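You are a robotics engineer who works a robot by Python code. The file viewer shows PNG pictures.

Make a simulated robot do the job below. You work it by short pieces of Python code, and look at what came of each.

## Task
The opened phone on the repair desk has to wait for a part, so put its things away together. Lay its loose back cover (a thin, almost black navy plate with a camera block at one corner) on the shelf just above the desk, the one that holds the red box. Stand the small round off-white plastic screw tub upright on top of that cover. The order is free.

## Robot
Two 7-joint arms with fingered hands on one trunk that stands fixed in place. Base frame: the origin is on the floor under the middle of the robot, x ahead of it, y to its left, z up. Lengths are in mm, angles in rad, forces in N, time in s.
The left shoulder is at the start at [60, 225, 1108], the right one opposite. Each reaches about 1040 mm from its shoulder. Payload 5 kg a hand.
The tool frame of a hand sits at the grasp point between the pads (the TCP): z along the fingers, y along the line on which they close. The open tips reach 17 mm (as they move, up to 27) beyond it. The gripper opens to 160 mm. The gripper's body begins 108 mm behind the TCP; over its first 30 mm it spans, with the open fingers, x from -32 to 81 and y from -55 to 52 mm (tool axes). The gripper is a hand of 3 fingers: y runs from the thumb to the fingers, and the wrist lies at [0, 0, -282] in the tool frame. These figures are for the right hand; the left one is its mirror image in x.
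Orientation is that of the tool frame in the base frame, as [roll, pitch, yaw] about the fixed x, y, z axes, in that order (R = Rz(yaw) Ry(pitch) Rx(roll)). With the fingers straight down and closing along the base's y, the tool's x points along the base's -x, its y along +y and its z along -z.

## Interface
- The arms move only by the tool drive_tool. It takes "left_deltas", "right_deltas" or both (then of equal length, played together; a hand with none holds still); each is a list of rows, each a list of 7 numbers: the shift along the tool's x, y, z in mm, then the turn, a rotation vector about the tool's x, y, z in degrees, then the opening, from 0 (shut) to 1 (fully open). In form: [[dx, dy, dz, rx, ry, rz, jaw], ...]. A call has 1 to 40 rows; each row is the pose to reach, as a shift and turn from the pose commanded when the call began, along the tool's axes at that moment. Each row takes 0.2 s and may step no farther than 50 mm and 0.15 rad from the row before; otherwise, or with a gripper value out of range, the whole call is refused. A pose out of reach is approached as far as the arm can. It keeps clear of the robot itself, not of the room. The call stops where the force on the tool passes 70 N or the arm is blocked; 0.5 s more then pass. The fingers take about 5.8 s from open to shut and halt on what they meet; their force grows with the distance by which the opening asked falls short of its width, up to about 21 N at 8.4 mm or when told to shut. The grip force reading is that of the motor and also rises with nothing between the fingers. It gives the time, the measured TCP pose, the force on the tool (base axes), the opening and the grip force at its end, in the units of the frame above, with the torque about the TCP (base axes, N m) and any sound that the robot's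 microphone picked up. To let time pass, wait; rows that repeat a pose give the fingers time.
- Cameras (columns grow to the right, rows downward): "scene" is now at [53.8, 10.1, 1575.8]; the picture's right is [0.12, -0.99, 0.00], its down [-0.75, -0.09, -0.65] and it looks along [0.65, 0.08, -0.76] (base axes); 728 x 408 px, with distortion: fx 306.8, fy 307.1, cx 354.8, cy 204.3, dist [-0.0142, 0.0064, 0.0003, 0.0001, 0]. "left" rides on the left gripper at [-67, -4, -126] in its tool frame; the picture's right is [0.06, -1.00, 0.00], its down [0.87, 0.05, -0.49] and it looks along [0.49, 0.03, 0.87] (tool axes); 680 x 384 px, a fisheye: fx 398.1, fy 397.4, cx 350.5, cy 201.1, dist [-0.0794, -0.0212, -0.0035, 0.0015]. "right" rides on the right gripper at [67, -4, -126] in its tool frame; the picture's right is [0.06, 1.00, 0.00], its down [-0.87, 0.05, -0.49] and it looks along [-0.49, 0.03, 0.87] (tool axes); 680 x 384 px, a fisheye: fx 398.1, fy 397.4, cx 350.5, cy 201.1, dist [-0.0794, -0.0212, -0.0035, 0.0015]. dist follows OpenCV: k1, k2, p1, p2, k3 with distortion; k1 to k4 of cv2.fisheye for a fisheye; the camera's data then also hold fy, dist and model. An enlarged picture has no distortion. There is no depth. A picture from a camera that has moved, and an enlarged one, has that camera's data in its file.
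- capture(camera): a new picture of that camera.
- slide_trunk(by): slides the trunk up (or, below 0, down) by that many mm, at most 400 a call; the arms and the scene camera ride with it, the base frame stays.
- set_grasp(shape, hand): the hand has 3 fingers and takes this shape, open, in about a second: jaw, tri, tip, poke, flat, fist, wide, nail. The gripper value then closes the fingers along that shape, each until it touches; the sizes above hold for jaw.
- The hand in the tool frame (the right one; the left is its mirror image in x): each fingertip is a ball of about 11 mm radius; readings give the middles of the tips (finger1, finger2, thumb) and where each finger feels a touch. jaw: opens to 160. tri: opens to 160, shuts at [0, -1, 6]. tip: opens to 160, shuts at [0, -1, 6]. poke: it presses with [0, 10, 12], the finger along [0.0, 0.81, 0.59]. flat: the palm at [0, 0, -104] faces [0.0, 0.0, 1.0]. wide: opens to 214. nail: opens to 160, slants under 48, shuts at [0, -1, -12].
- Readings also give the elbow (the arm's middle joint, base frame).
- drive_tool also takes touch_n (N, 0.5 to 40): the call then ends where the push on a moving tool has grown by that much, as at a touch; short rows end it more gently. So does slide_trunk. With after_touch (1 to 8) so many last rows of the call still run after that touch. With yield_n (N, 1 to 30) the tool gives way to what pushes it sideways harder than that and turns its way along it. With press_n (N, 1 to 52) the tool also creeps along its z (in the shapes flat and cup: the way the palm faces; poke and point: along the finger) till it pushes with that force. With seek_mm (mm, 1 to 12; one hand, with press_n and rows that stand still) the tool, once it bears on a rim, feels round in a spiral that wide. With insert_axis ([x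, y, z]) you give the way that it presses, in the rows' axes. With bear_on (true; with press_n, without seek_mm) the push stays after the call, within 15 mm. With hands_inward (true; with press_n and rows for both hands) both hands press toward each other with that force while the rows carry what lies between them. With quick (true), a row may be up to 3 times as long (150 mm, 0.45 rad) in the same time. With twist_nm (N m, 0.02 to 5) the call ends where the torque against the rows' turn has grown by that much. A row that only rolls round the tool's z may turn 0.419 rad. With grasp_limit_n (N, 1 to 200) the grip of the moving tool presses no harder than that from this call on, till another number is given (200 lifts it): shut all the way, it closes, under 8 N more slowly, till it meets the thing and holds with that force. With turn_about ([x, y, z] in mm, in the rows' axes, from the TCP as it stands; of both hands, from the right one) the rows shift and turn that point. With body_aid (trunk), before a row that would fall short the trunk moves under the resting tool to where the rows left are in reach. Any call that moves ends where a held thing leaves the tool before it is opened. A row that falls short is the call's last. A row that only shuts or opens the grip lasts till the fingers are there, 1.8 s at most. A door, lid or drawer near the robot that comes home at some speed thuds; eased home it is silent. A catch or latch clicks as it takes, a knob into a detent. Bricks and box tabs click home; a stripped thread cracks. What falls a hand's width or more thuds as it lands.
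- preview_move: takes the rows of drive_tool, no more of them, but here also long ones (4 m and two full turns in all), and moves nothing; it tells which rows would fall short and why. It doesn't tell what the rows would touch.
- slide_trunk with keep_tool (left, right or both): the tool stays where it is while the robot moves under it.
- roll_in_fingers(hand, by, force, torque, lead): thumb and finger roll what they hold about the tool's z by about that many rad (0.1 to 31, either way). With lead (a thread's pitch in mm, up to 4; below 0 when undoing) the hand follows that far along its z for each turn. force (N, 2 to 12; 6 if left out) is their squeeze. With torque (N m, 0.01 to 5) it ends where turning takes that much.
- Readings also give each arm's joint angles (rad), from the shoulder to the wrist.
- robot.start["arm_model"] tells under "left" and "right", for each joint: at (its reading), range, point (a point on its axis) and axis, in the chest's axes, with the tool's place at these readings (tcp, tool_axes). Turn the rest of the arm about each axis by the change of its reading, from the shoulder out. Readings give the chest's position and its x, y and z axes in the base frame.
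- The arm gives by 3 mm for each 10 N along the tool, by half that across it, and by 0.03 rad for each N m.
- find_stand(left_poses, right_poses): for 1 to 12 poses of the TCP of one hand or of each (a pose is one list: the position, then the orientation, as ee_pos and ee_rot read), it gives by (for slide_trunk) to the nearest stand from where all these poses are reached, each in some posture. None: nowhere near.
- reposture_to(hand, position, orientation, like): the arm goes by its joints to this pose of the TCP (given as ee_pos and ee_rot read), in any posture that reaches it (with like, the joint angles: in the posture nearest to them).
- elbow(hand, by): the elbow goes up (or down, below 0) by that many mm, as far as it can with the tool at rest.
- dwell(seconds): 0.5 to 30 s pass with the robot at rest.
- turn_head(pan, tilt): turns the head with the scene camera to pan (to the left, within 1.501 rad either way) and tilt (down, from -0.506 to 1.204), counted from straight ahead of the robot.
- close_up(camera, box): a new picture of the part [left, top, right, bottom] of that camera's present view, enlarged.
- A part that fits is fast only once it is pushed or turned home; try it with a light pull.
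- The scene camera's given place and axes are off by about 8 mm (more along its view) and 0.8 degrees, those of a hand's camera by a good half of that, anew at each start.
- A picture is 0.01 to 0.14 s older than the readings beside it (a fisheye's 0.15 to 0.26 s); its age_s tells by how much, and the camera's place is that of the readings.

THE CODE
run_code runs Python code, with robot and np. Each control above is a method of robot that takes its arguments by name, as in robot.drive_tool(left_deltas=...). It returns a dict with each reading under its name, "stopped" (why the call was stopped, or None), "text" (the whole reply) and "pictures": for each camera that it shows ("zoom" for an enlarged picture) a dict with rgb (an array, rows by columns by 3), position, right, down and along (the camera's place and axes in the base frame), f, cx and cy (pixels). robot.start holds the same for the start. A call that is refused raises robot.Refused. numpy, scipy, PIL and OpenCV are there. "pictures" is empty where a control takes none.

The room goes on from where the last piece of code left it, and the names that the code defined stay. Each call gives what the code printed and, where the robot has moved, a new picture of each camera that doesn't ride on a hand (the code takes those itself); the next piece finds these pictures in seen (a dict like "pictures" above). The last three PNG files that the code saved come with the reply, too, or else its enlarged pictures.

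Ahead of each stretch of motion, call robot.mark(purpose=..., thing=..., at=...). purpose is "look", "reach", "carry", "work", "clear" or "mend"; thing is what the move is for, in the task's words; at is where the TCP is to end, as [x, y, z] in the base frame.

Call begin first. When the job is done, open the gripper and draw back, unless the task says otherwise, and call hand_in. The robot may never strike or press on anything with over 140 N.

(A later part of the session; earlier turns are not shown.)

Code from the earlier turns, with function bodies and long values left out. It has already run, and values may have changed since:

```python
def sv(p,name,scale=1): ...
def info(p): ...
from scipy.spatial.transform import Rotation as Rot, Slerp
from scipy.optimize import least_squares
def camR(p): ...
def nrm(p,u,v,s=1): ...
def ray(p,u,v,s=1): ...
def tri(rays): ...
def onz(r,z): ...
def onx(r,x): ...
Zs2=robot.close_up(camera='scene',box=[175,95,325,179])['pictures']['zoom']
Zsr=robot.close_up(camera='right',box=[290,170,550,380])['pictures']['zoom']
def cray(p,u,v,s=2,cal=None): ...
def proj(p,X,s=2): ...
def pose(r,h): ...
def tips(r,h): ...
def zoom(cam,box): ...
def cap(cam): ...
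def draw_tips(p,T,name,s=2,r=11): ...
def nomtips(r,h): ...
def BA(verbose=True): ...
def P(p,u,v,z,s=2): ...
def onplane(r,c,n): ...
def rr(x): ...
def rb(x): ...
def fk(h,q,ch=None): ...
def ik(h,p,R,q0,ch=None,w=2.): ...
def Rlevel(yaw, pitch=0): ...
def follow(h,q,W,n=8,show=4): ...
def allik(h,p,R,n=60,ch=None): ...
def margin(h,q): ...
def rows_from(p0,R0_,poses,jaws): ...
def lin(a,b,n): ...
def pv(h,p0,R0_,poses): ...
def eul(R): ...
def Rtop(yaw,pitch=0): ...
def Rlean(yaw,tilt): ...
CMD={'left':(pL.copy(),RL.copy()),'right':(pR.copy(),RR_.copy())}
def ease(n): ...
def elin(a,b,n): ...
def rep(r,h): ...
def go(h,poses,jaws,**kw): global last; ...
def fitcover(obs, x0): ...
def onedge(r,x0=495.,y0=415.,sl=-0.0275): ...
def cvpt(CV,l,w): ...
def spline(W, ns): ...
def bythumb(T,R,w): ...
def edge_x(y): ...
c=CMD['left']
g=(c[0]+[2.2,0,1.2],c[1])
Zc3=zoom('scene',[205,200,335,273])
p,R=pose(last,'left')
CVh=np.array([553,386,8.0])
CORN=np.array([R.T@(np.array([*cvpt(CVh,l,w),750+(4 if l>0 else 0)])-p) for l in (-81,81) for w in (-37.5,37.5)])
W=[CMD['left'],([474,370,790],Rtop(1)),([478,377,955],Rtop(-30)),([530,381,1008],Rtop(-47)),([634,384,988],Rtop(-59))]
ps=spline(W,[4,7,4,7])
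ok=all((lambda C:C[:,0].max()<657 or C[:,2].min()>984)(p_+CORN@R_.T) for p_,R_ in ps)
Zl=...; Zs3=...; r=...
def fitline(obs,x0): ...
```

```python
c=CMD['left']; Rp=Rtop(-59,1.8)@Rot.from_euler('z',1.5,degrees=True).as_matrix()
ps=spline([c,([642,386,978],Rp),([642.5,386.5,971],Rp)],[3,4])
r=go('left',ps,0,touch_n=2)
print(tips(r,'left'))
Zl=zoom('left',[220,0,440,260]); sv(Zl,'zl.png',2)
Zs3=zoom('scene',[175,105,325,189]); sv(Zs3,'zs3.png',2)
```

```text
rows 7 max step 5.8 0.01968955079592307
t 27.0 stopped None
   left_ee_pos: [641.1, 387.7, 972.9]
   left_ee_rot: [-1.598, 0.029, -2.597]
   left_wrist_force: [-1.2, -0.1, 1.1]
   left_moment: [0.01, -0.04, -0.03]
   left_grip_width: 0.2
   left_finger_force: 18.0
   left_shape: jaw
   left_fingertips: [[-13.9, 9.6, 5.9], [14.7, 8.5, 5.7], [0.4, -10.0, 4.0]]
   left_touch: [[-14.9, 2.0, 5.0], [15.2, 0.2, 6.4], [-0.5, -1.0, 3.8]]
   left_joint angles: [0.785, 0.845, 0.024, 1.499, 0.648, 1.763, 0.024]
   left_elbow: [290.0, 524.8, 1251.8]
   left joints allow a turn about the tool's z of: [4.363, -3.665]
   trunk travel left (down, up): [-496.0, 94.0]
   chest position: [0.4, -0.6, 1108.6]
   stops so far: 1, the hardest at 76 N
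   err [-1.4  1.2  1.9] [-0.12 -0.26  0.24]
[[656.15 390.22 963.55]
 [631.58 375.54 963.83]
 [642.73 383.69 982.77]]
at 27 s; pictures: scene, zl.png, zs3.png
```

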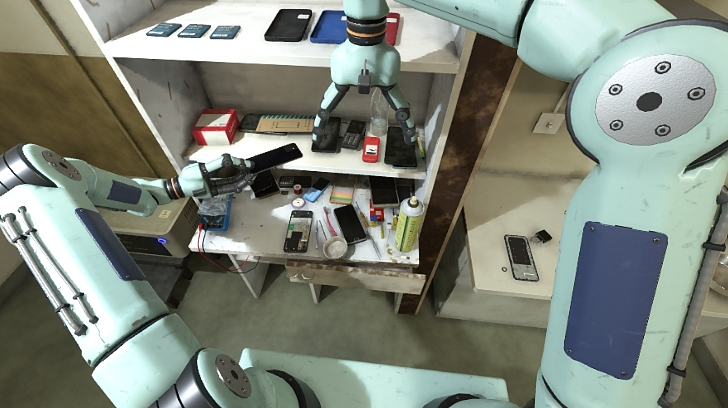

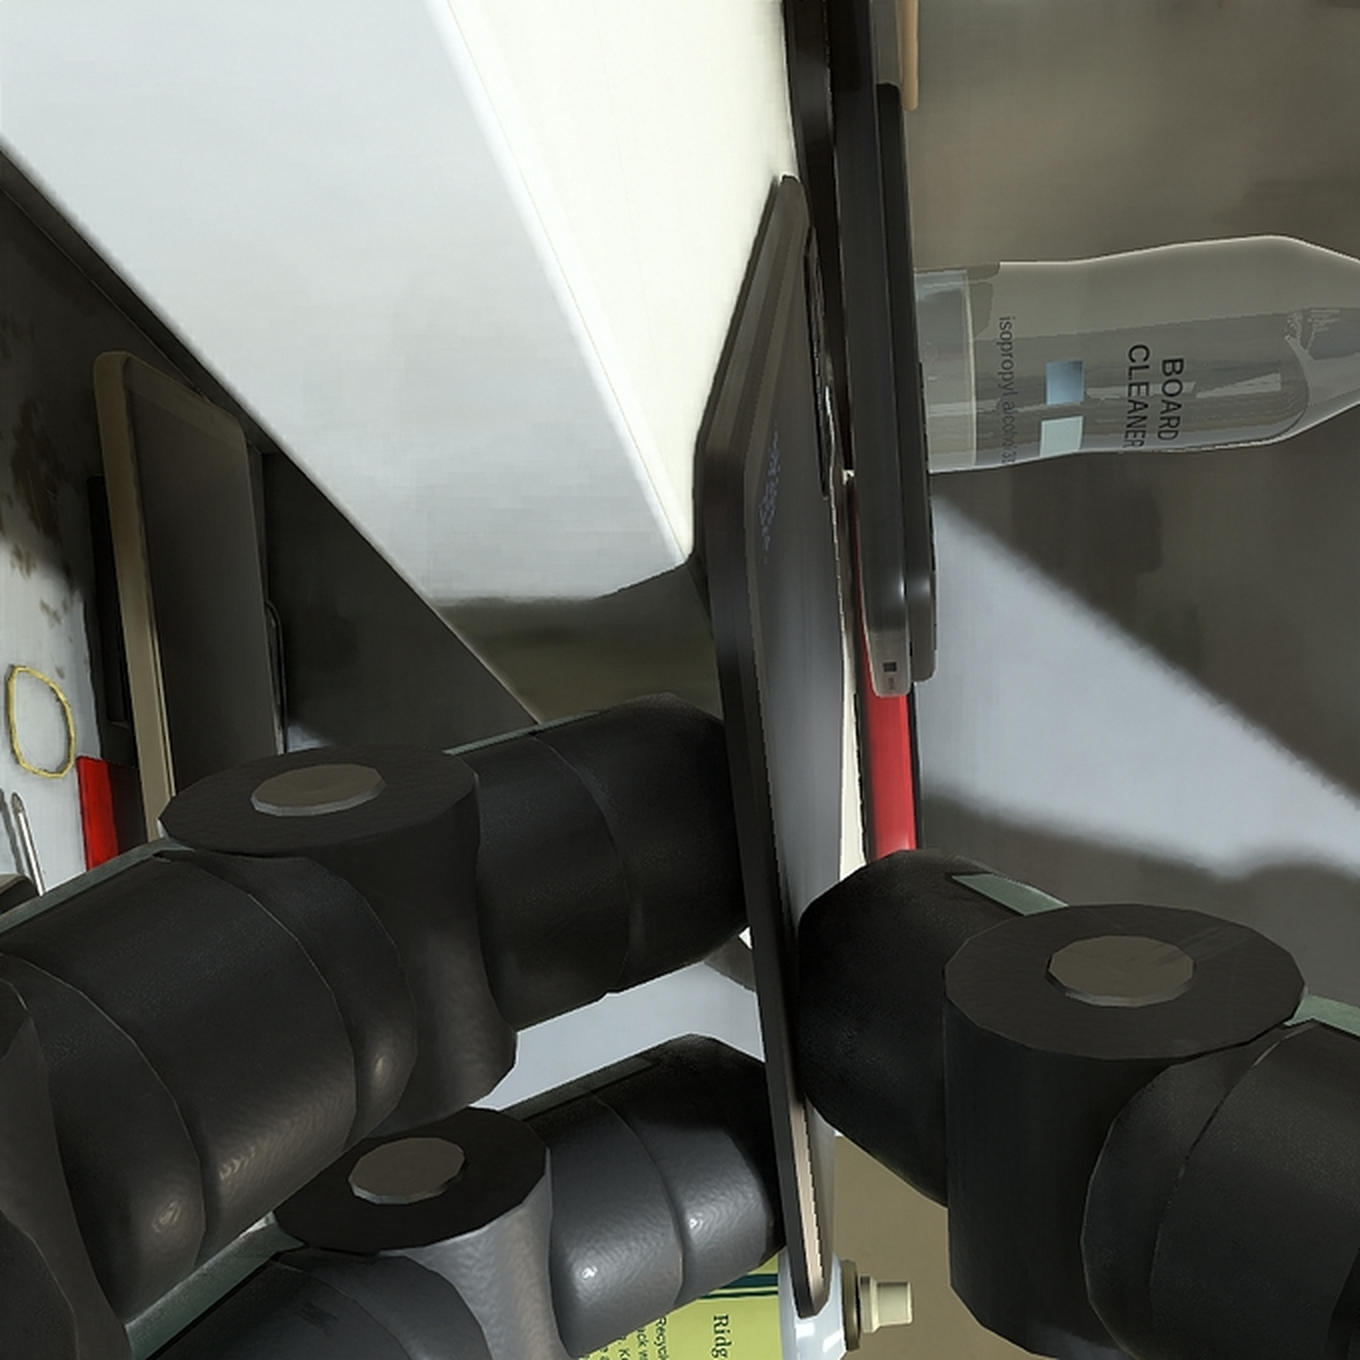

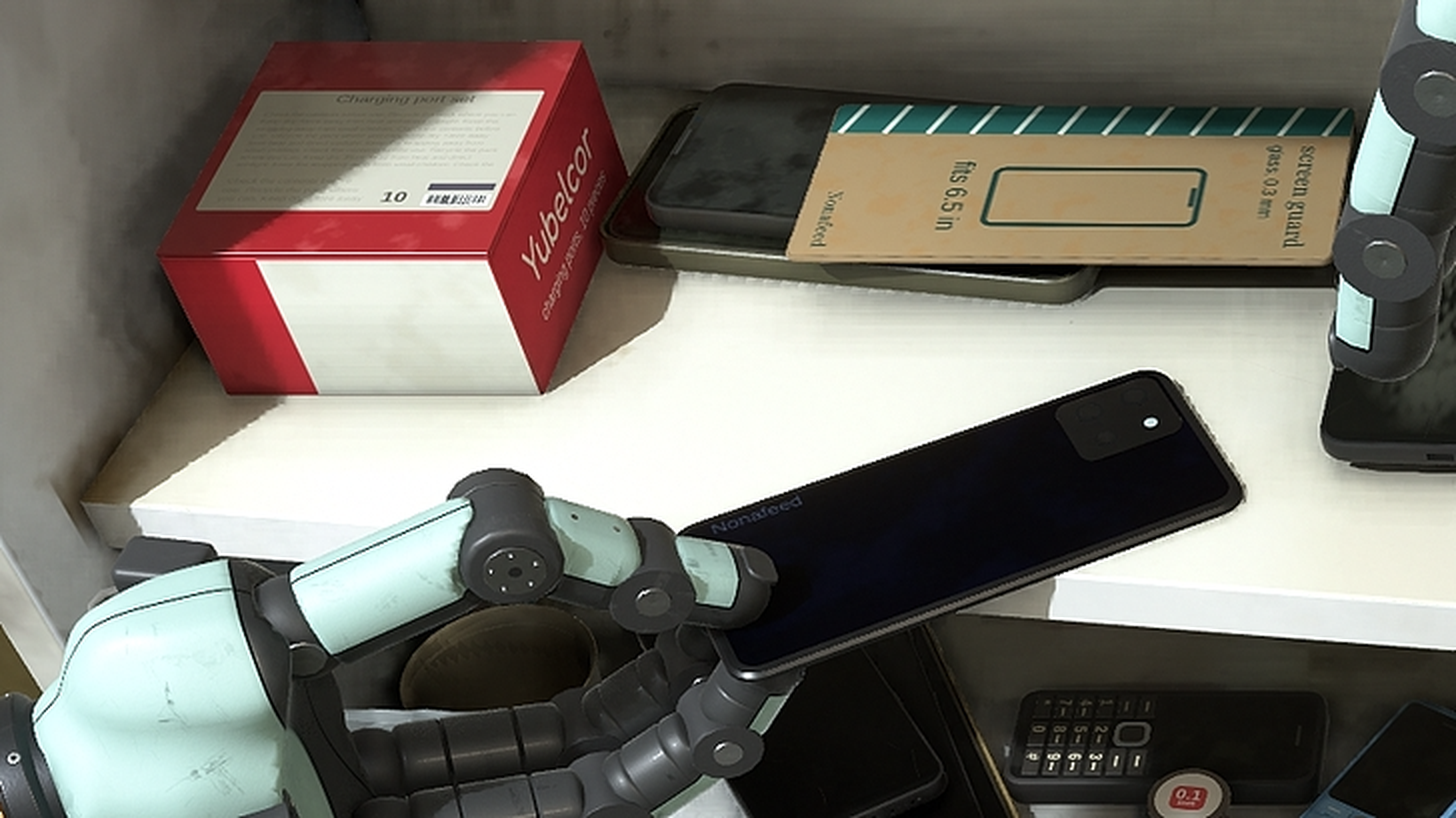

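```python
ZS=971.5
CV=fitcover([(Zs3,690,527,ZS+2),(Zs3,1135,371,ZS+2),(Zs3,1172,380,ZS+2),(Zs3,1241,483,ZS+1),(Zs3,1222,513,ZS),(Zs3,770,679,ZS),(Zs3,721,657,ZS+1)],[690,330,-54])
a=np.radians(CV[2]); t0=cvpt(CV,-60,-37.5-15); print(t0)
c=CMD['left']; c0=(c[0]+[0,0,1.5],c[1])
Rq=Rtop(-44,2)
W=[c0,bythumb([t0[0]+3,t0[1]+4,996],Rtop(-47,2),36),bythumb([*t0,975],Rq,36)]
ps=[c0]+spline(W,[5,4]); js=np.array([14,19,24,29,33,36,36,36,36,36])/160
for (p_,R_),j in zip(ps,js): print(np.round(p_),np.round(p_+R_@[0,-(80*j+12),4.8]),np.round(p_+R_@[-15,80*j+11,6]))
robot.mark(purpose='reach',thing='back cover',at=[float(v) for v in ps[-1][0]])
r=go('left',ps,list(js))
print(tips(r,'left'))
L3=cap('left'); sv(L3,'l3.png',2)
Zs3=zoom('scene',[175,105,325,189]); sv(Zs3,'zs3.png',2)
```

```text
cover [690.54 327.53] -53.3 [-0.78 -0.01  1.03  0.11 -0.39 -0.4   1.25]
[612.58 344.21]
rows 9 max step 13.1 0.058072810927606015
[642. 386. 972.] [645. 382. 991.] [659. 390. 955.]
[640. 383. 972.] [642. 378. 994.] [655. 387. 952.]
[632. 375. 971.] [635. 371. 995.] [648. 380. 948.]
[623. 366. 970.] [627. 361. 996.] [639. 371. 944.]
[616. 357. 968.] [619. 353. 996.] [630. 363. 941.]
[612. 352. 966.] [616. 348. 996.] [626. 359. 937.]
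[610. 351. 962.] [614. 347. 992.] [625. 358. 933.]
[609. 349. 955.] [613. 345. 984.] [623. 357. 925.]
[609. 349. 948.] [613. 345. 978.] [623. 356. 919.]
[608. 348. 945.] [613. 344. 975.] [622. 356. 916.]
t 29.5 stopped None
   left_ee_pos: [607.9, 349.2, 947.1]
   left_ee_rot: [-1.601, 0.007, -2.339]
   left_wrist_force: [0.1, 0.1, 0.5]
   left_moment: [0.0, 0.0, -0.02]
   left_grip_width: 36.4
   left_finger_force: 0.0
   left_shape: jaw
   left_fingertips: [[-15.4, 27.7, 5.8], [15.2, 27.7, 6.5], [-0.1, -28.8, 4.7]]
   left_joint angles: [0.813, 0.754, 0.021, 1.934, 1.03, 1.543, -0.244]
   left_elbow: [268.1, 522.5, 1285.4]
   left joints allow a turn about the tool's z of: [4.887, -3.84]
   trunk travel left (down, up): [-496.0, 94.0]
   chest position: [0.5, -0.8, 1108.6]
   stops so far: 1, the hardest at 76 N
   err [-0.48  0.93  1.91] [ 0.1  -0.47 -0.02]
[[622.3  356.97 919.35]
 [601.55 334.48 919.11]
 [611.83 345.26 975.74]]
at 29 s; pictures: scene, l3.png, zs3.png
```

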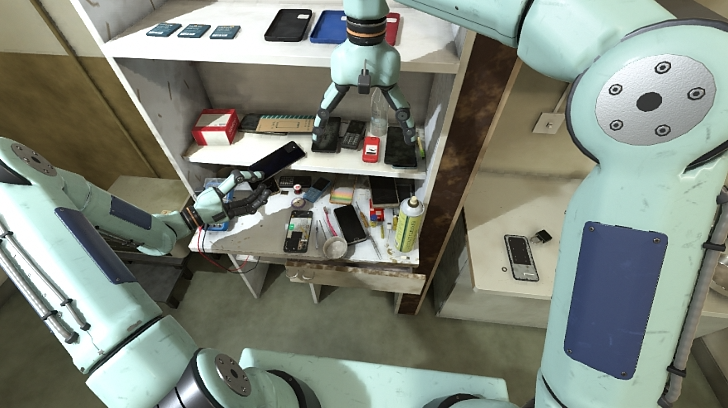

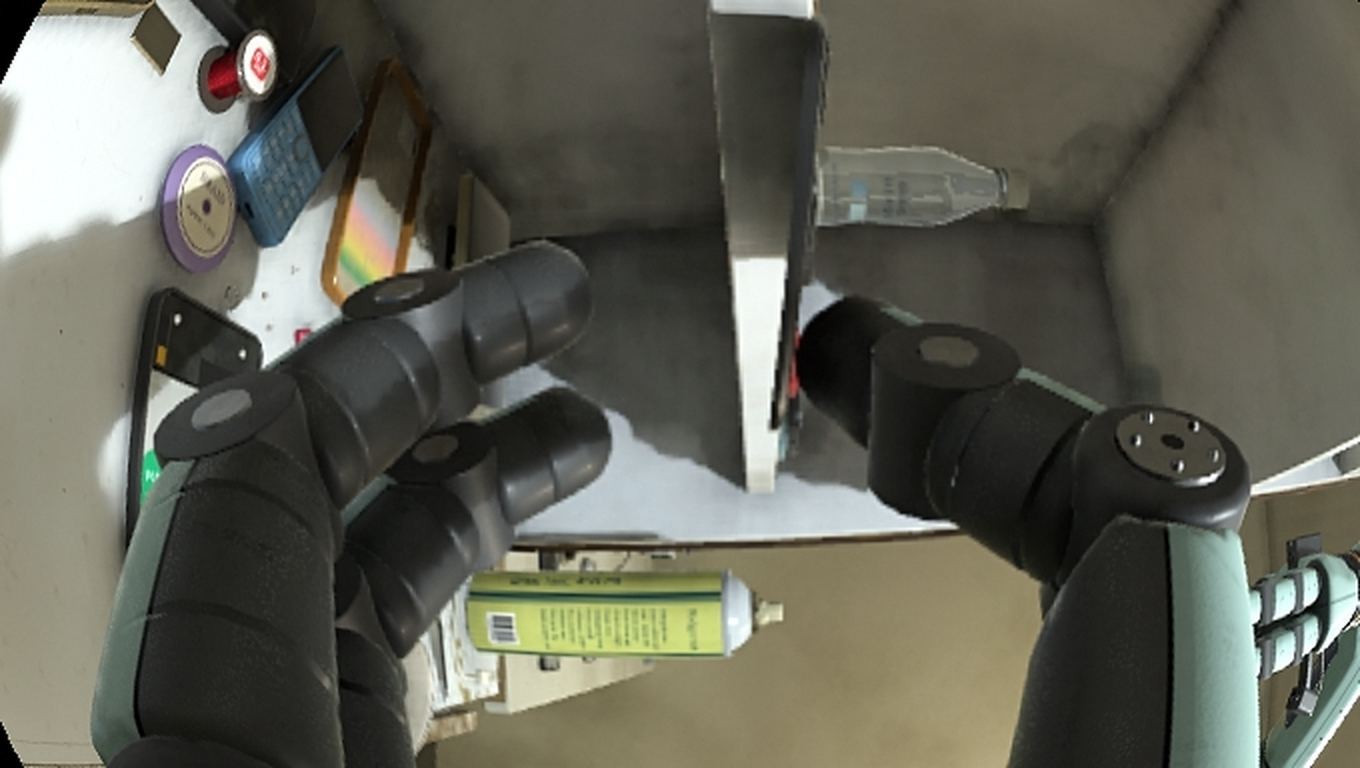

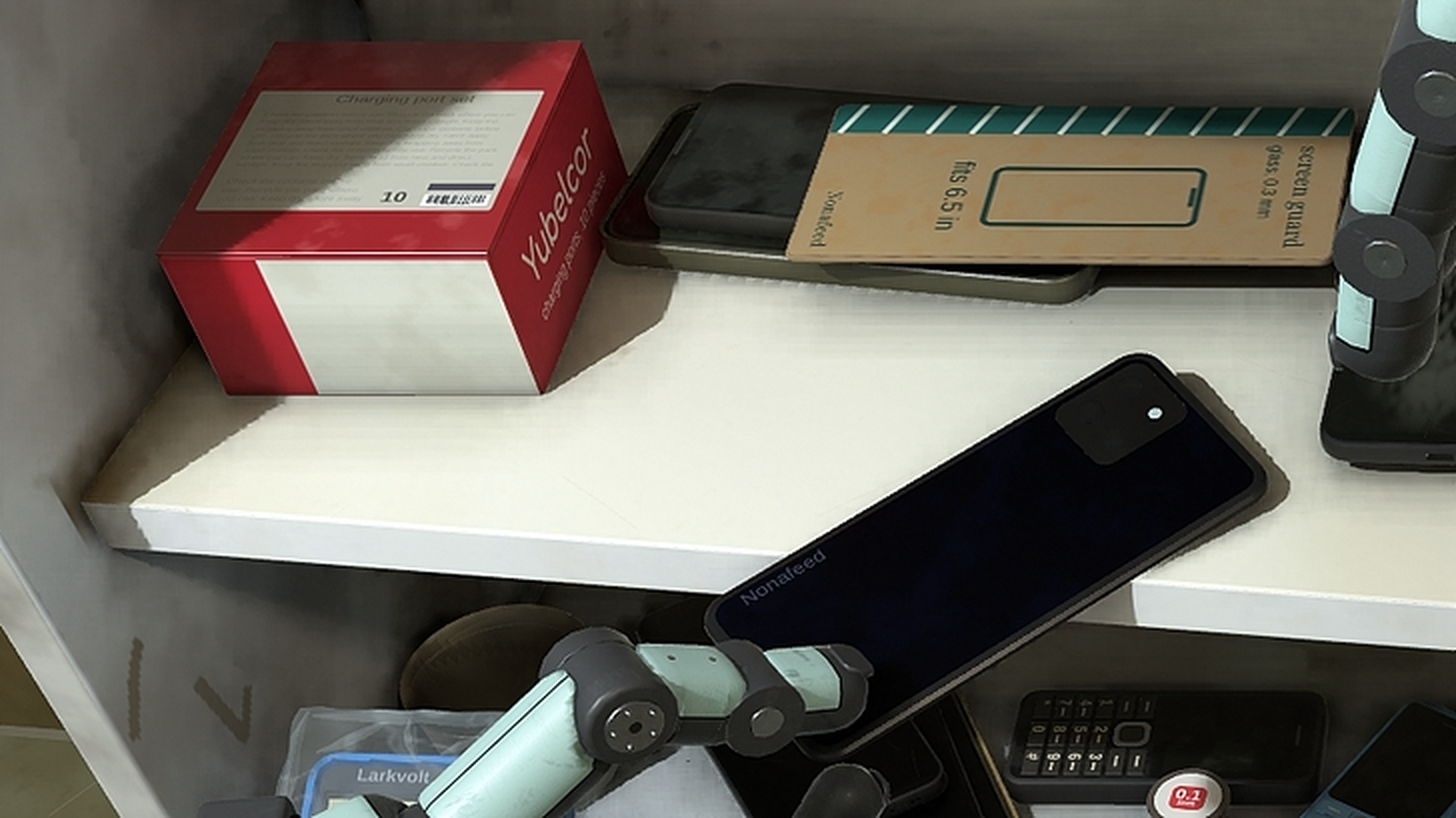

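```python
Zs4=zoom('scene',[238,135,316,195]); sv(Zs4,'zs4.png',2)
Zl=zoom('left',[300,0,470,250]); sv(Zl,'zl.png',2)
obs=[(Zs3,718,597,2),(Zs3,900,482,2),(Zs3,1110,359,2),(Zs3,1165,361,2),(Zs3,1264,470,1),(Zs3,1252,509,0),(Zs3,1060,625,0),(Zs3,860,753,0),(Zs3,805,748,1),(Zs3,707,632,1)]
def fittilt(obs,beta,x0):
    b=np.radians(beta); n=np.array([-np.sin(b),0,np.cos(b)]); ex=np.array([np.cos(b),0,np.sin(b)]); E=np.array([670.5,0,ZS])
    pts=np.array([(lambda X:[670.5+(X-E)@ex,X[1]])(onplane(cray(p,u,v),E+n*h,n)) for p,u,v,h in obs])
    def f(x):
        c,s_=np.cos(x[2]),np.sin(x[2]); l=(pts-x[:2])@np.array([[c,-s_],[s_,c]])
        q=np.abs(l)-np.array([81-9,37.5-9]); return np.linalg.norm(np.maximum(q,0),axis=1)+np.minimum(q.max(1),0)-9
    r=least_squares(f,[x0[0],x0[1],np.radians(x0[2])]); print(beta,'cover',r.x[:2],np.degrees(r.x[2]).round(1),round(r.cost,2),r.fun); return np.array([*r.x[:2],np.degrees(r.x[2])])
for b in (0,4,6,8,10,12): fittilt(obs,b,[680,320,-45])
CV=fittilt(obs,8,[680,320,-45])
def incv(CV,X):
    a=np.radians(CV[2]); d=np.array(X)[:2]-CV[:2]; return np.array([d[0]*np.cos(a)+d[1]*np.sin(a),-d[0]*np.sin(a)+d[1]*np.cos(a)])
for t in tips(last,'left'): print(incv(CV,t))
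```

```text
0 cover [680.03 313.81] -37.7 182.03 [ 1.91  5.73  8.12  9.89 -0.63  5.17  4.04  6.95  8.4   1.21]
4 cover [678.82 313.86] -40.6 54.76 [ 0.8   3.94  4.32  5.34 -0.67  3.35  2.23  3.61  4.    0.75]
6 cover [678.35 313.9 ] -41.8 26.09 [ 0.36  3.09  2.88  3.6  -0.58  2.64  1.41  2.45  2.36  0.65]
8 cover [677.95 313.91] -42.9 10.31 [-0.03  2.29  1.69  2.1  -0.47  1.97  0.61  1.48  1.01  0.64]
10 cover [677.59 313.92] -43.9 3.13 [-0.41  1.54  0.59  0.82 -0.3   1.33 -0.14  0.58 -0.13  0.69]
12 cover [677.27 313.93] -44.8 2.33 [-0.75  0.82 -0.46 -0.28 -0.1   0.73 -0.84 -0.27 -1.08  0.8 ]
8 cover [677.95 313.91] -42.9 10.31 [-0.03  2.29  1.69  2.1  -0.47  1.97  0.61  1.48  1.01  0.64]
[-70.08  -6.3 ]
[-69.99 -36.9 ]
[-69.78 -22.  ]
at 29 s; pictures: zs4.png, zl.png
```

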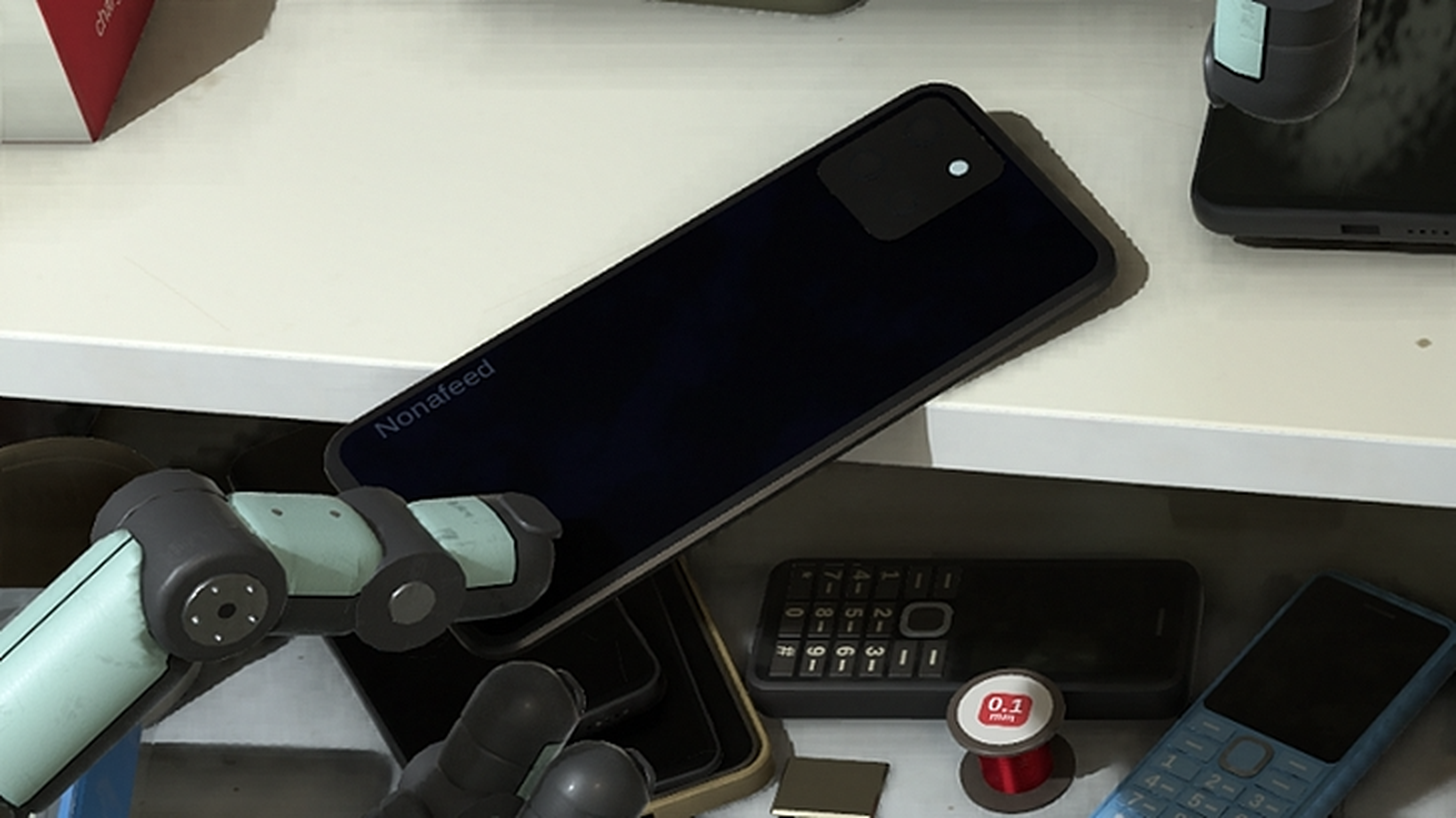

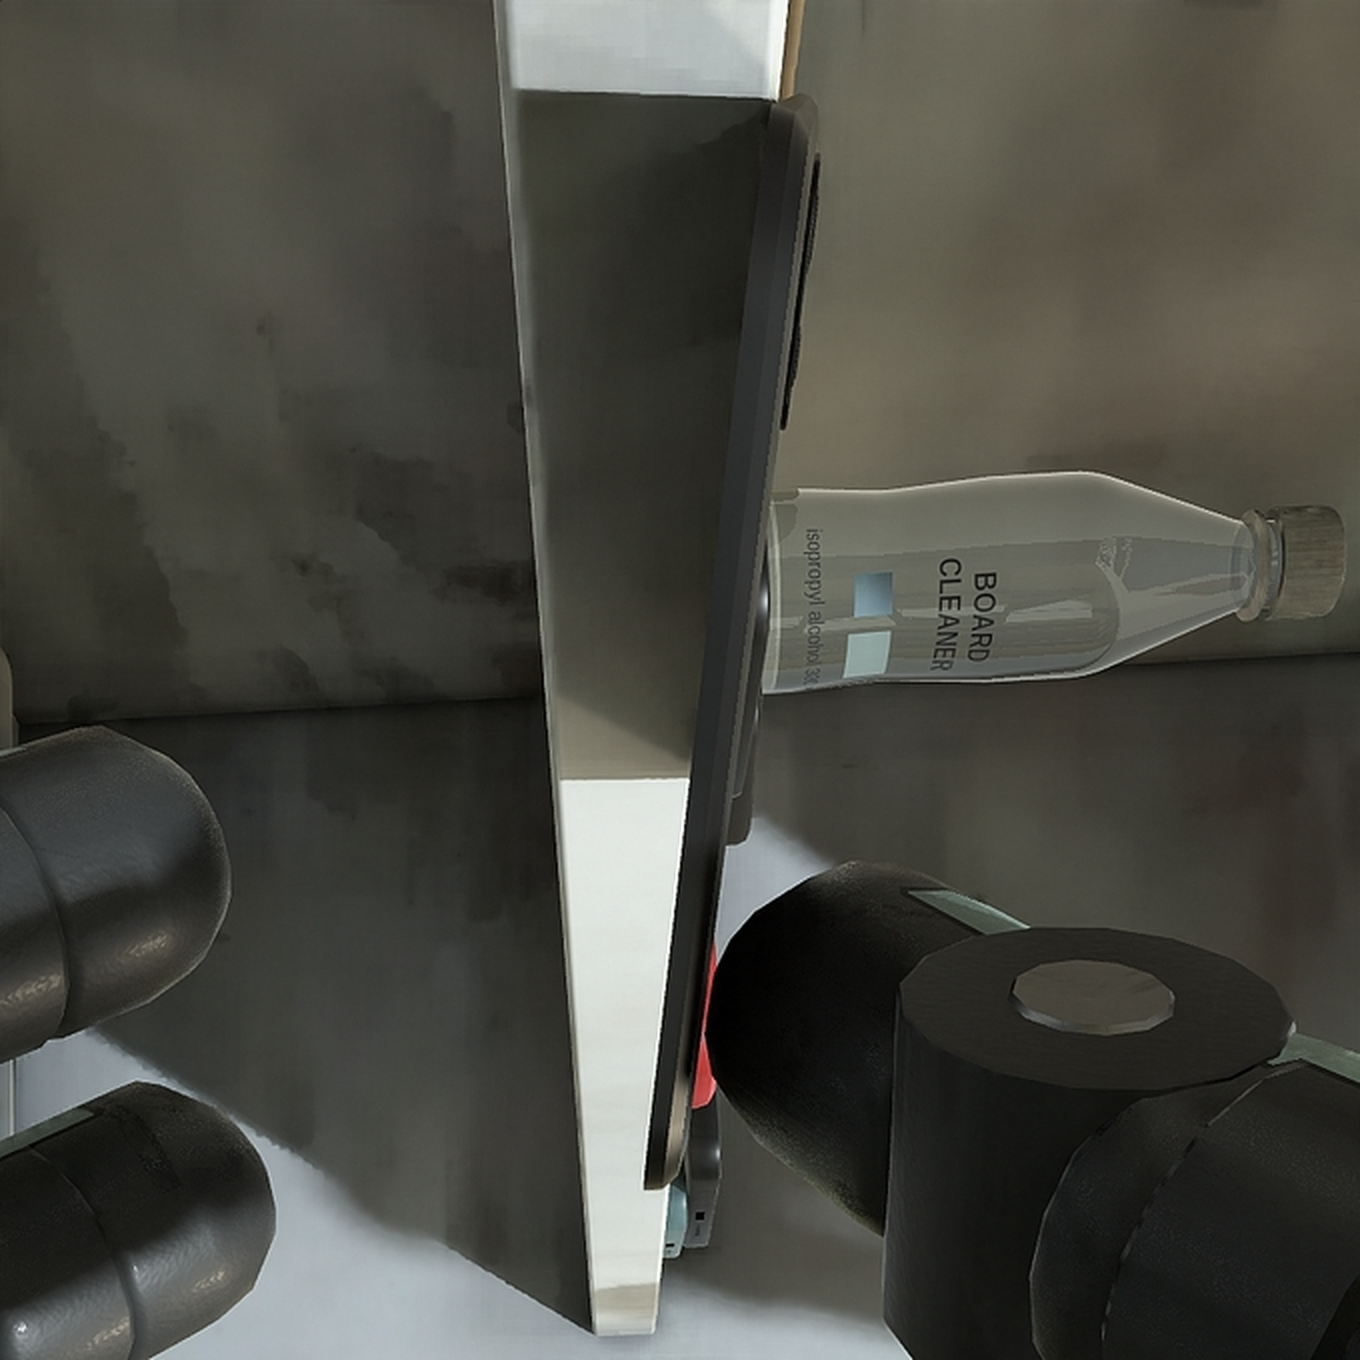

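```python
CV=fittilt(obs,10.5,[680,320,-45])
t0=cvpt(CV,-62,-37.5-16); print(t0)
c=CMD['left']
ps=[(c[0]+[0.3*k,0,z],c[1]) for k,z in enumerate((3,7,11,15))]
ps+=spline([ps[-1],(c[0]+[0,-2,20],c[1]),bythumb([*t0,994],Rq,36)],[1,3])
robot.mark(purpose='mend',thing='back cover',at=[float(v) for v in bythumb([*t0,974],Rq,36)[0]])
r=go('left',ps,36/160)
print(tips(r,'left'))
Zl=zoom('left',[240,0,470,250]); sv(Zl,'zl.png',1.5)
Zs3=zoom('scene',[175,105,325,189]); sv(Zs3,'zs3.png',2)
```

```text
10.5 cover [677.5  313.92] -44.1 2.4 [-0.5   1.36  0.32  0.53 -0.25  1.18 -0.32  0.36 -0.39  0.71]
[595.75 318.71]
rows 4 max step 13.2 3.469446951953615e-18
t 31.3 stopped None
   left_ee_pos: [589.8, 324.6, 966.4]
   left_ee_rot: [-1.602, 0.007, -2.336]
   left_wrist_force: [0.3, -0.9, 0.6]
   left_moment: [0.0, 0.01, 0.03]
   left_grip_width: 36.4
   left_finger_force: 0.0
   left_shape: jaw
   left_fingertips: [[-15.4, 27.7, 5.8], [15.2, 27.7, 6.5], [-0.1, -30.9, 4.6]]
   left_joint angles: [0.801, 0.689, 0.03, 2.049, 1.07, 1.522, -0.291]
   left_elbow: [262.6, 515.8, 1303.4]
   left joints allow a turn about the tool's z of: [4.887, -3.491]
   trunk travel left (down, up): [-496.0, 94.0]
   chest position: [0.4, -0.7, 1108.6]
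   stops so far: 1, the hardest at 76 N
   err [-1.75  1.83  2.21] [ 0.14 -0.43  0.16]
[[604.16 332.43 938.64]
 [583.47 309.88 938.4 ]
 [593.73 320.66 997.14]]
at 31 s; pictures: scene, zl.png, zs3.png
```

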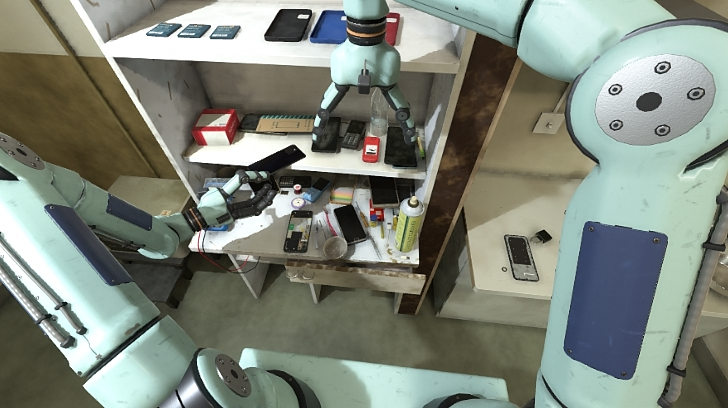

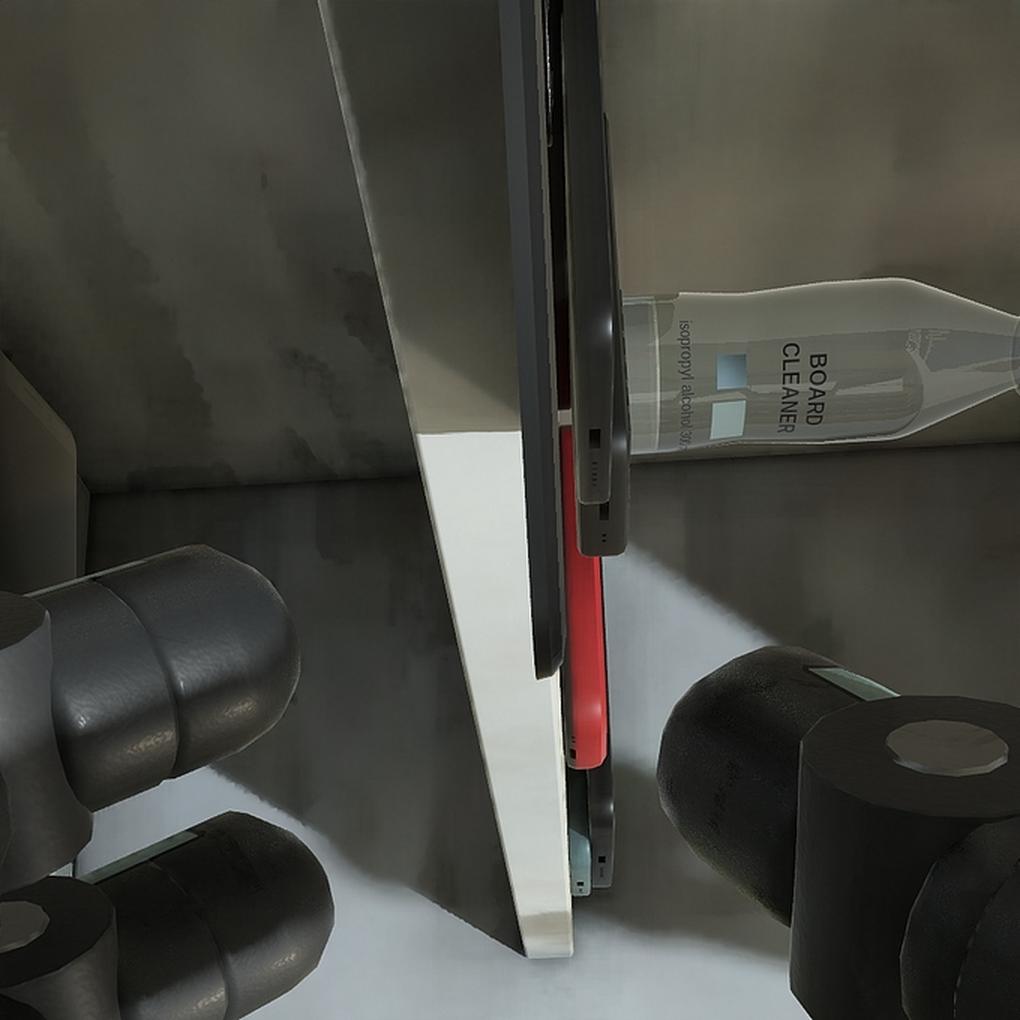

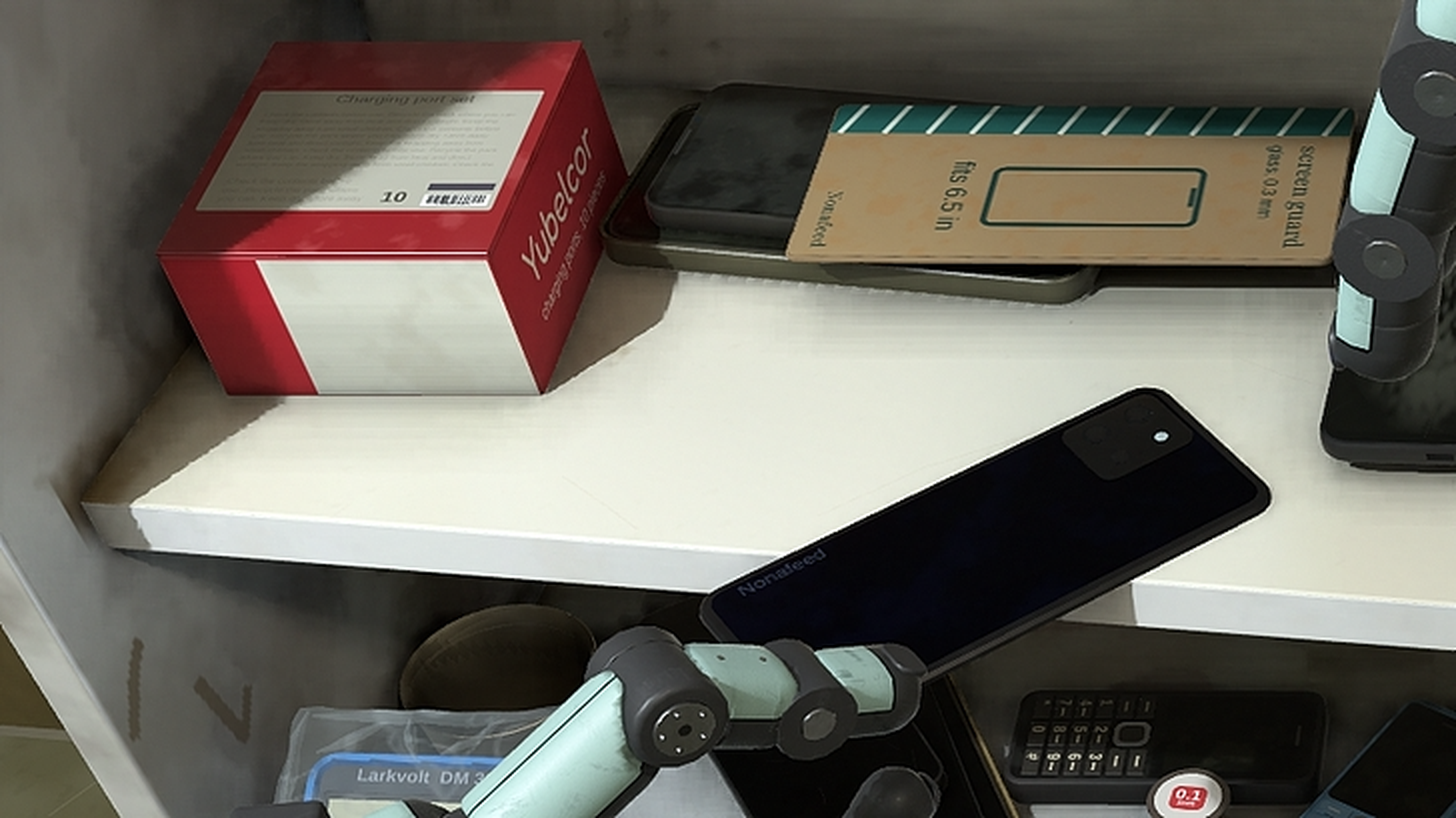

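```python
CV=fitcover([(Zs3,712,592,ZS+2),(Zs3,900,496,ZS+2),(Zs3,1120,392,ZS+2),(Zs3,1172,396,ZS+2),(Zs3,1268,485,ZS+1),(Zs3,1255,515,ZS),(Zs3,1060,618,ZS),(Zs3,950,675,ZS),(Zs3,703,626,ZS+1)],[678,314,-44])
print(incv(CV,tips(last,'left')[2]))
def simpush(CV,path,rho,Rb=11.5,mu=0.9):
    x=np.array([CV[0],CV[1],np.radians(CV[2])])
    for a,b in zip(path[:-1],path[1:]):
        a=np.array(a,float);b=np.array(b,float)
        for t in np.linspace(0,1,200):
            T=a+(b-a)*t; v=(b-a)/199
            Rm=np.array([[np.cos(x[2]),-np.sin(x[2])],[np.sin(x[2]),np.cos(x[2])]])
            l=Rm.T@(T-x[:2]); pen=l[1]+Rb+37.5
            if pen<=0: continue
            r_=np.array([l[0],-37.5]); J=np.array([[1,0,-r_[1]],[0,1,r_[0]]]); A=np.diag([1,1,1/rho**2]); M=J@A@J.T
            vl=Rm.T@v; vl[1]=pen; f=np.linalg.solve(M,vl)
            if abs(f[0])>mu*f[1]:
                f=np.array([np.sign(f[0])*mu,1]); f*=pen/(M@f)[1]
            d=A@J.T@f; x[:2]+=Rm@d[:2]; x[2]+=d[2]
    o=np.array([x[0],x[1],np.degrees(x[2])]); return o,incv(o,path[-1]),np.round([cvpt(o,l,w) for l in (-78,78) for w in (-37.5,37.5)]).tolist()
for e in ((656,350),(656,360),(656,370)):
    for rho in (45,60,80): print(e,rho,*simpush(CV,[t0,e],rho))
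```

```text
cover [677.29 314.21] -43.2 [-0.26  1.12 -0.52  0.68  0.38 -0.08  0.29  0.09  1.1 ]
[-65.31 -52.52]
(656, 350) 45 [719.18 312.79 -72.43] [-54.55 -49.  ] [[660.0, 376.0], [731.0, 398.0], [707.0, 227.0], [778.0, 250.0]]
(656, 350) 60 [723.9  318.23 -65.89] [-56.73 -49.  ] [[658.0, 374.0], [726.0, 405.0], [722.0, 232.0], [790.0, 262.0]]
(656, 350) 80 [727.58 324.74 -59.64] [-57.97 -49.  ] [[656.0, 373.0], [721.0, 411.0], [735.0, 238.0], [799.0, 276.0]]
(656, 360) 45 [715.18 316.45 -78.17] [-54.75 -49.  ] [[662.0, 385.0], [736.0, 400.0], [694.0, 232.0], [768.0, 248.0]]
(656, 360) 60 [720.72 322.96 -70.86] [-56.21 -49.  ] [[660.0, 384.0], [731.0, 409.0], [711.0, 237.0], [782.0, 262.0]]
(656, 360) 80 [725.67 330.38 -63.37] [-57.7 -49. ] [[657.0, 383.0], [724.0, 417.0], [727.0, 244.0], [794.0, 277.0]]
(656, 370) 45 [710.51 321.54 -83.84] [-54.03 -49.  ] [[665.0, 395.0], [739.0, 403.0], [682.0, 240.0], [756.0, 248.0]]
(656, 370) 60 [717.3  328.28 -75.6 ] [-55.65 -49.  ] [[662.0, 395.0], [734.0, 413.0], [700.0, 243.0], [773.0, 262.0]]
(656, 370) 80 [723.52 336.36 -66.99] [-57.36 -49.  ] [[659.0, 393.0], [728.0, 423.0], [719.0, 250.0], [789.0, 279.0]]
at 31 s; pictures: none, as the robot has not moved
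```

```python
c=CMD['left']; Rq2=Rtop(-36,2)
ta=t0+[-1,-1]
W=[c,bythumb([*ta,970],Rq,36)]
ps=spline(W,[3]); ps+=elin(ps[-1],bythumb([656,373,971],Rq2,36),11)
robot.mark(purpose='work',thing='back cover',at=[float(v) for v in ps[-1][0]])
r=go('left',ps,36/160)
print(tips(r,'left'))
Zl=zoom('left',[240,0,470,250]); sv(Zl,'zl.png',1.5)
Zs3=zoom('scene',[175,105,325,189]); sv(Zs3,'zs3.png',2)
```

```text
rows 3 max step 11.6 0.0
t 34.5 stopped None
   left_ee_pos: [650.4, 376.9, 943.1]
   left_ee_rot: [-1.597, 0.002, -2.201]
   left_wrist_force: [-0.4, -0.8, 0.1]
   left_moment: [0.0, -0.01, -0.02]
   left_grip_width: 36.4
   left_finger_force: 0.1
   left_shape: jaw
   left_fingertips: [[-15.4, 27.7, 5.8], [15.2, 27.7, 6.5], [-0.1, -30.9, 4.6]]
   left_joint angles: [0.784, 0.784, 0.016, 1.887, 1.208, 1.503, -0.248]
   left_elbow: [279.1, 518.5, 1274.8]
   left joints allow a turn about the tool's z of: [4.887, -3.316]
   trunk travel left (down, up): [-496.0, 94.0]
   chest position: [0.5, -0.6, 1108.6]
   stops so far: 1, the hardest at 76 N
   err [-0.87  0.46  1.91] [-0.2  -0.47 -0.11]
[[663.61 386.4  915.29]
 [646.14 361.26 915.21]
 [654.79 373.74 973.87]]
at 35 s; pictures: scene, zl.png, zs3.png
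```

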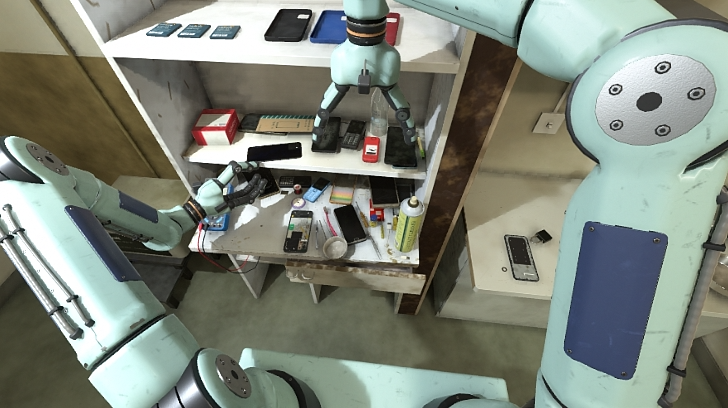

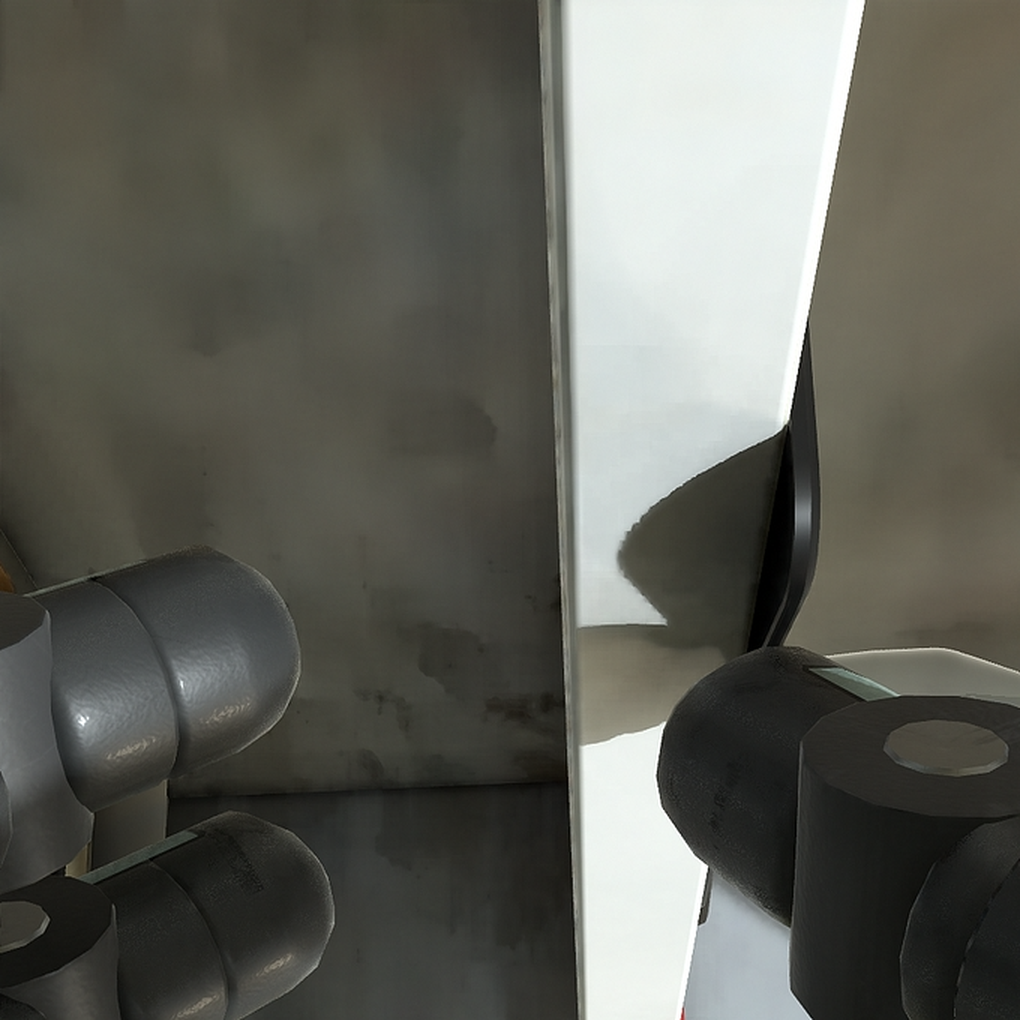

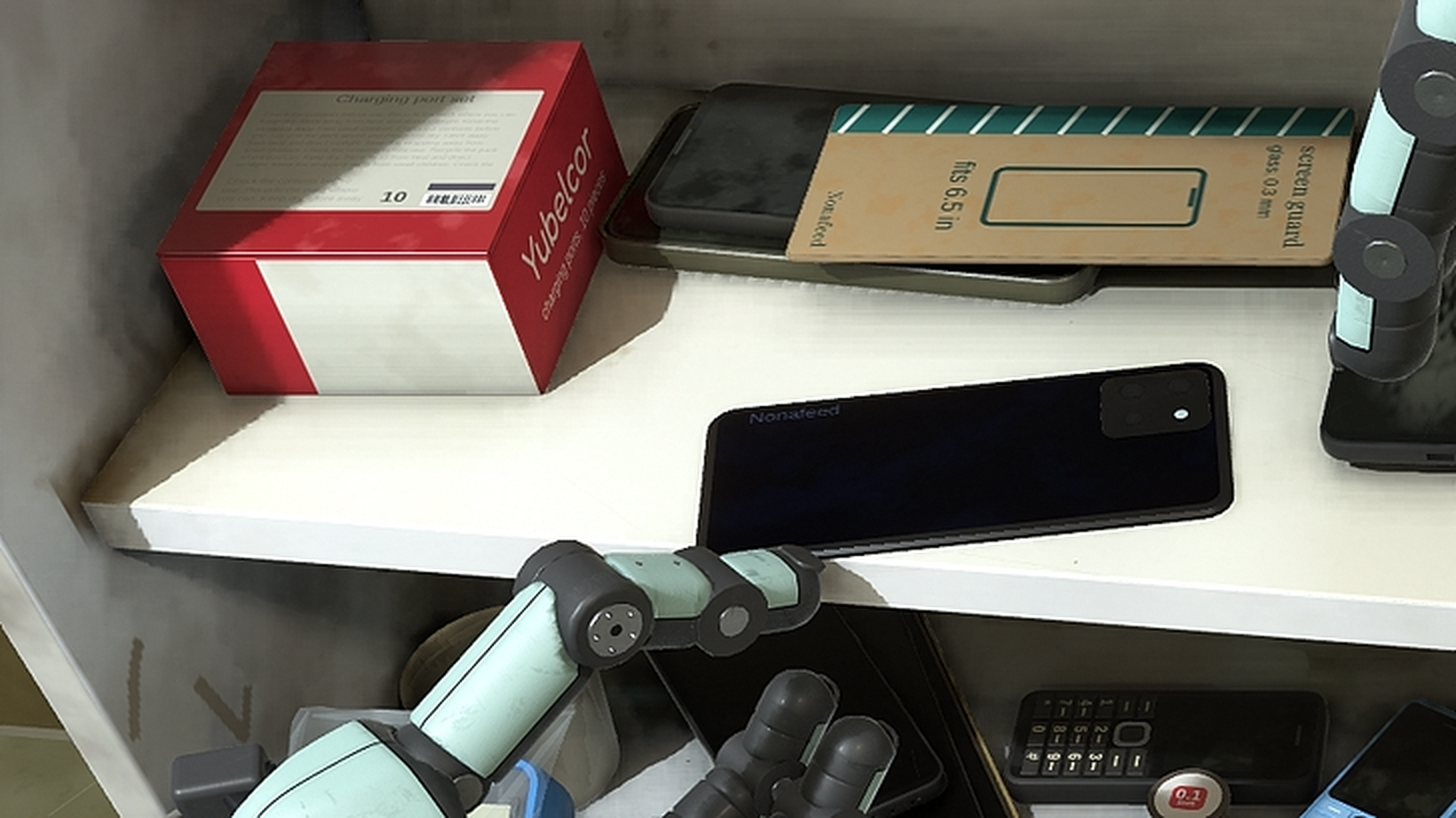

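```python
CV=fitcover([(Zs3,730,410,ZS+2),(Zs3,1190,362,ZS+2),(Zs3,1226,380,ZS+1),(Zs3,1234,495,ZS+1),(Zs3,1205,518,ZS),(Zs3,860,556,ZS),(Zs3,697,535,ZS+2),(Zs3,707,435,ZS+2)],[715,325,-78])
for rho in (50,60): print(*simpush(CV,[(655,374),(673,381)],rho))
c=CMD['left']; Rq3=Rtop(-33,2)
ps=[bythumb(T,Rr,36) for T,Rr in (([656.5,373,975],Rq2),([659,373,978.5],Rq2),([663,373.5,980],Rq2))]
ps+=lin(ps[-1],bythumb([681,380.5,980],Rq3,36),5)
robot.mark(purpose='work',thing='back cover',at=[float(v) for v in ps[-1][0]])
r=go('left',ps,36/160,touch_n=7)
print(tips(r,'left'))
Zs3=zoom('scene',[175,105,325,189]); sv(Zs3,'zs3.png',2)
Zt3=zoom('scene',[305,228,367,263]); sv(Zt3,'zt3.png',2)
```

```text
cover [716.13 332.09] -74.2 [-0.5  -0.65  0.35 -0.09 -0.67 -0.45  0.34  0.06]
[726.89 330.91 -84.66] [-54.88 -49.  ] [[682.0, 405.0], [757.0, 412.0], [697.0, 250.0], [771.0, 257.0]]
[728.18 332.01 -83.2 ] [-55.17 -49.  ] [[682.0, 405.0], [756.0, 414.0], [700.0, 250.0], [775.0, 259.0]]
t 36.6 stopped None
   left_ee_pos: [675.9, 384.0, 951.5]
   left_ee_rot: [-1.6, 0.0, -2.141]
   left_wrist_force: [0.0, 0.3, 1.0]
   left_moment: [0.02, -0.01, -0.01]
   left_grip_width: 36.5
   left_finger_force: 0.0
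   left_shape: jaw
   left_fingertips: [[-15.4, 27.7, 5.8], [15.2, 27.7, 6.5], [-0.1, -30.9, 4.6]]
   left_touch: [-, -, [-0.3, -20.2, 5.6]]
   left_joint angles: [0.747, 0.773, 0.012, 1.873, 1.307, 1.463, -0.222]
   left_elbow: [286.7, 510.5, 1281.1]
   left joints allow a turn about the tool's z of: [2.793, -3.316]
   trunk travel left (down, up): [-496.0, 94.0]
   chest position: [0.4, -0.8, 1108.6]
   stops so far: 1, the hardest at 76 N
   err [-0.2   0.32  1.31] [-0.18 -0.27  0.33]
[[688.41 394.27 923.64]
 [672.48 368.13 923.62]
 [680.58 381.12 982.25]]
at 37 s; pictures: scene, zs3.png, zt3.png
```

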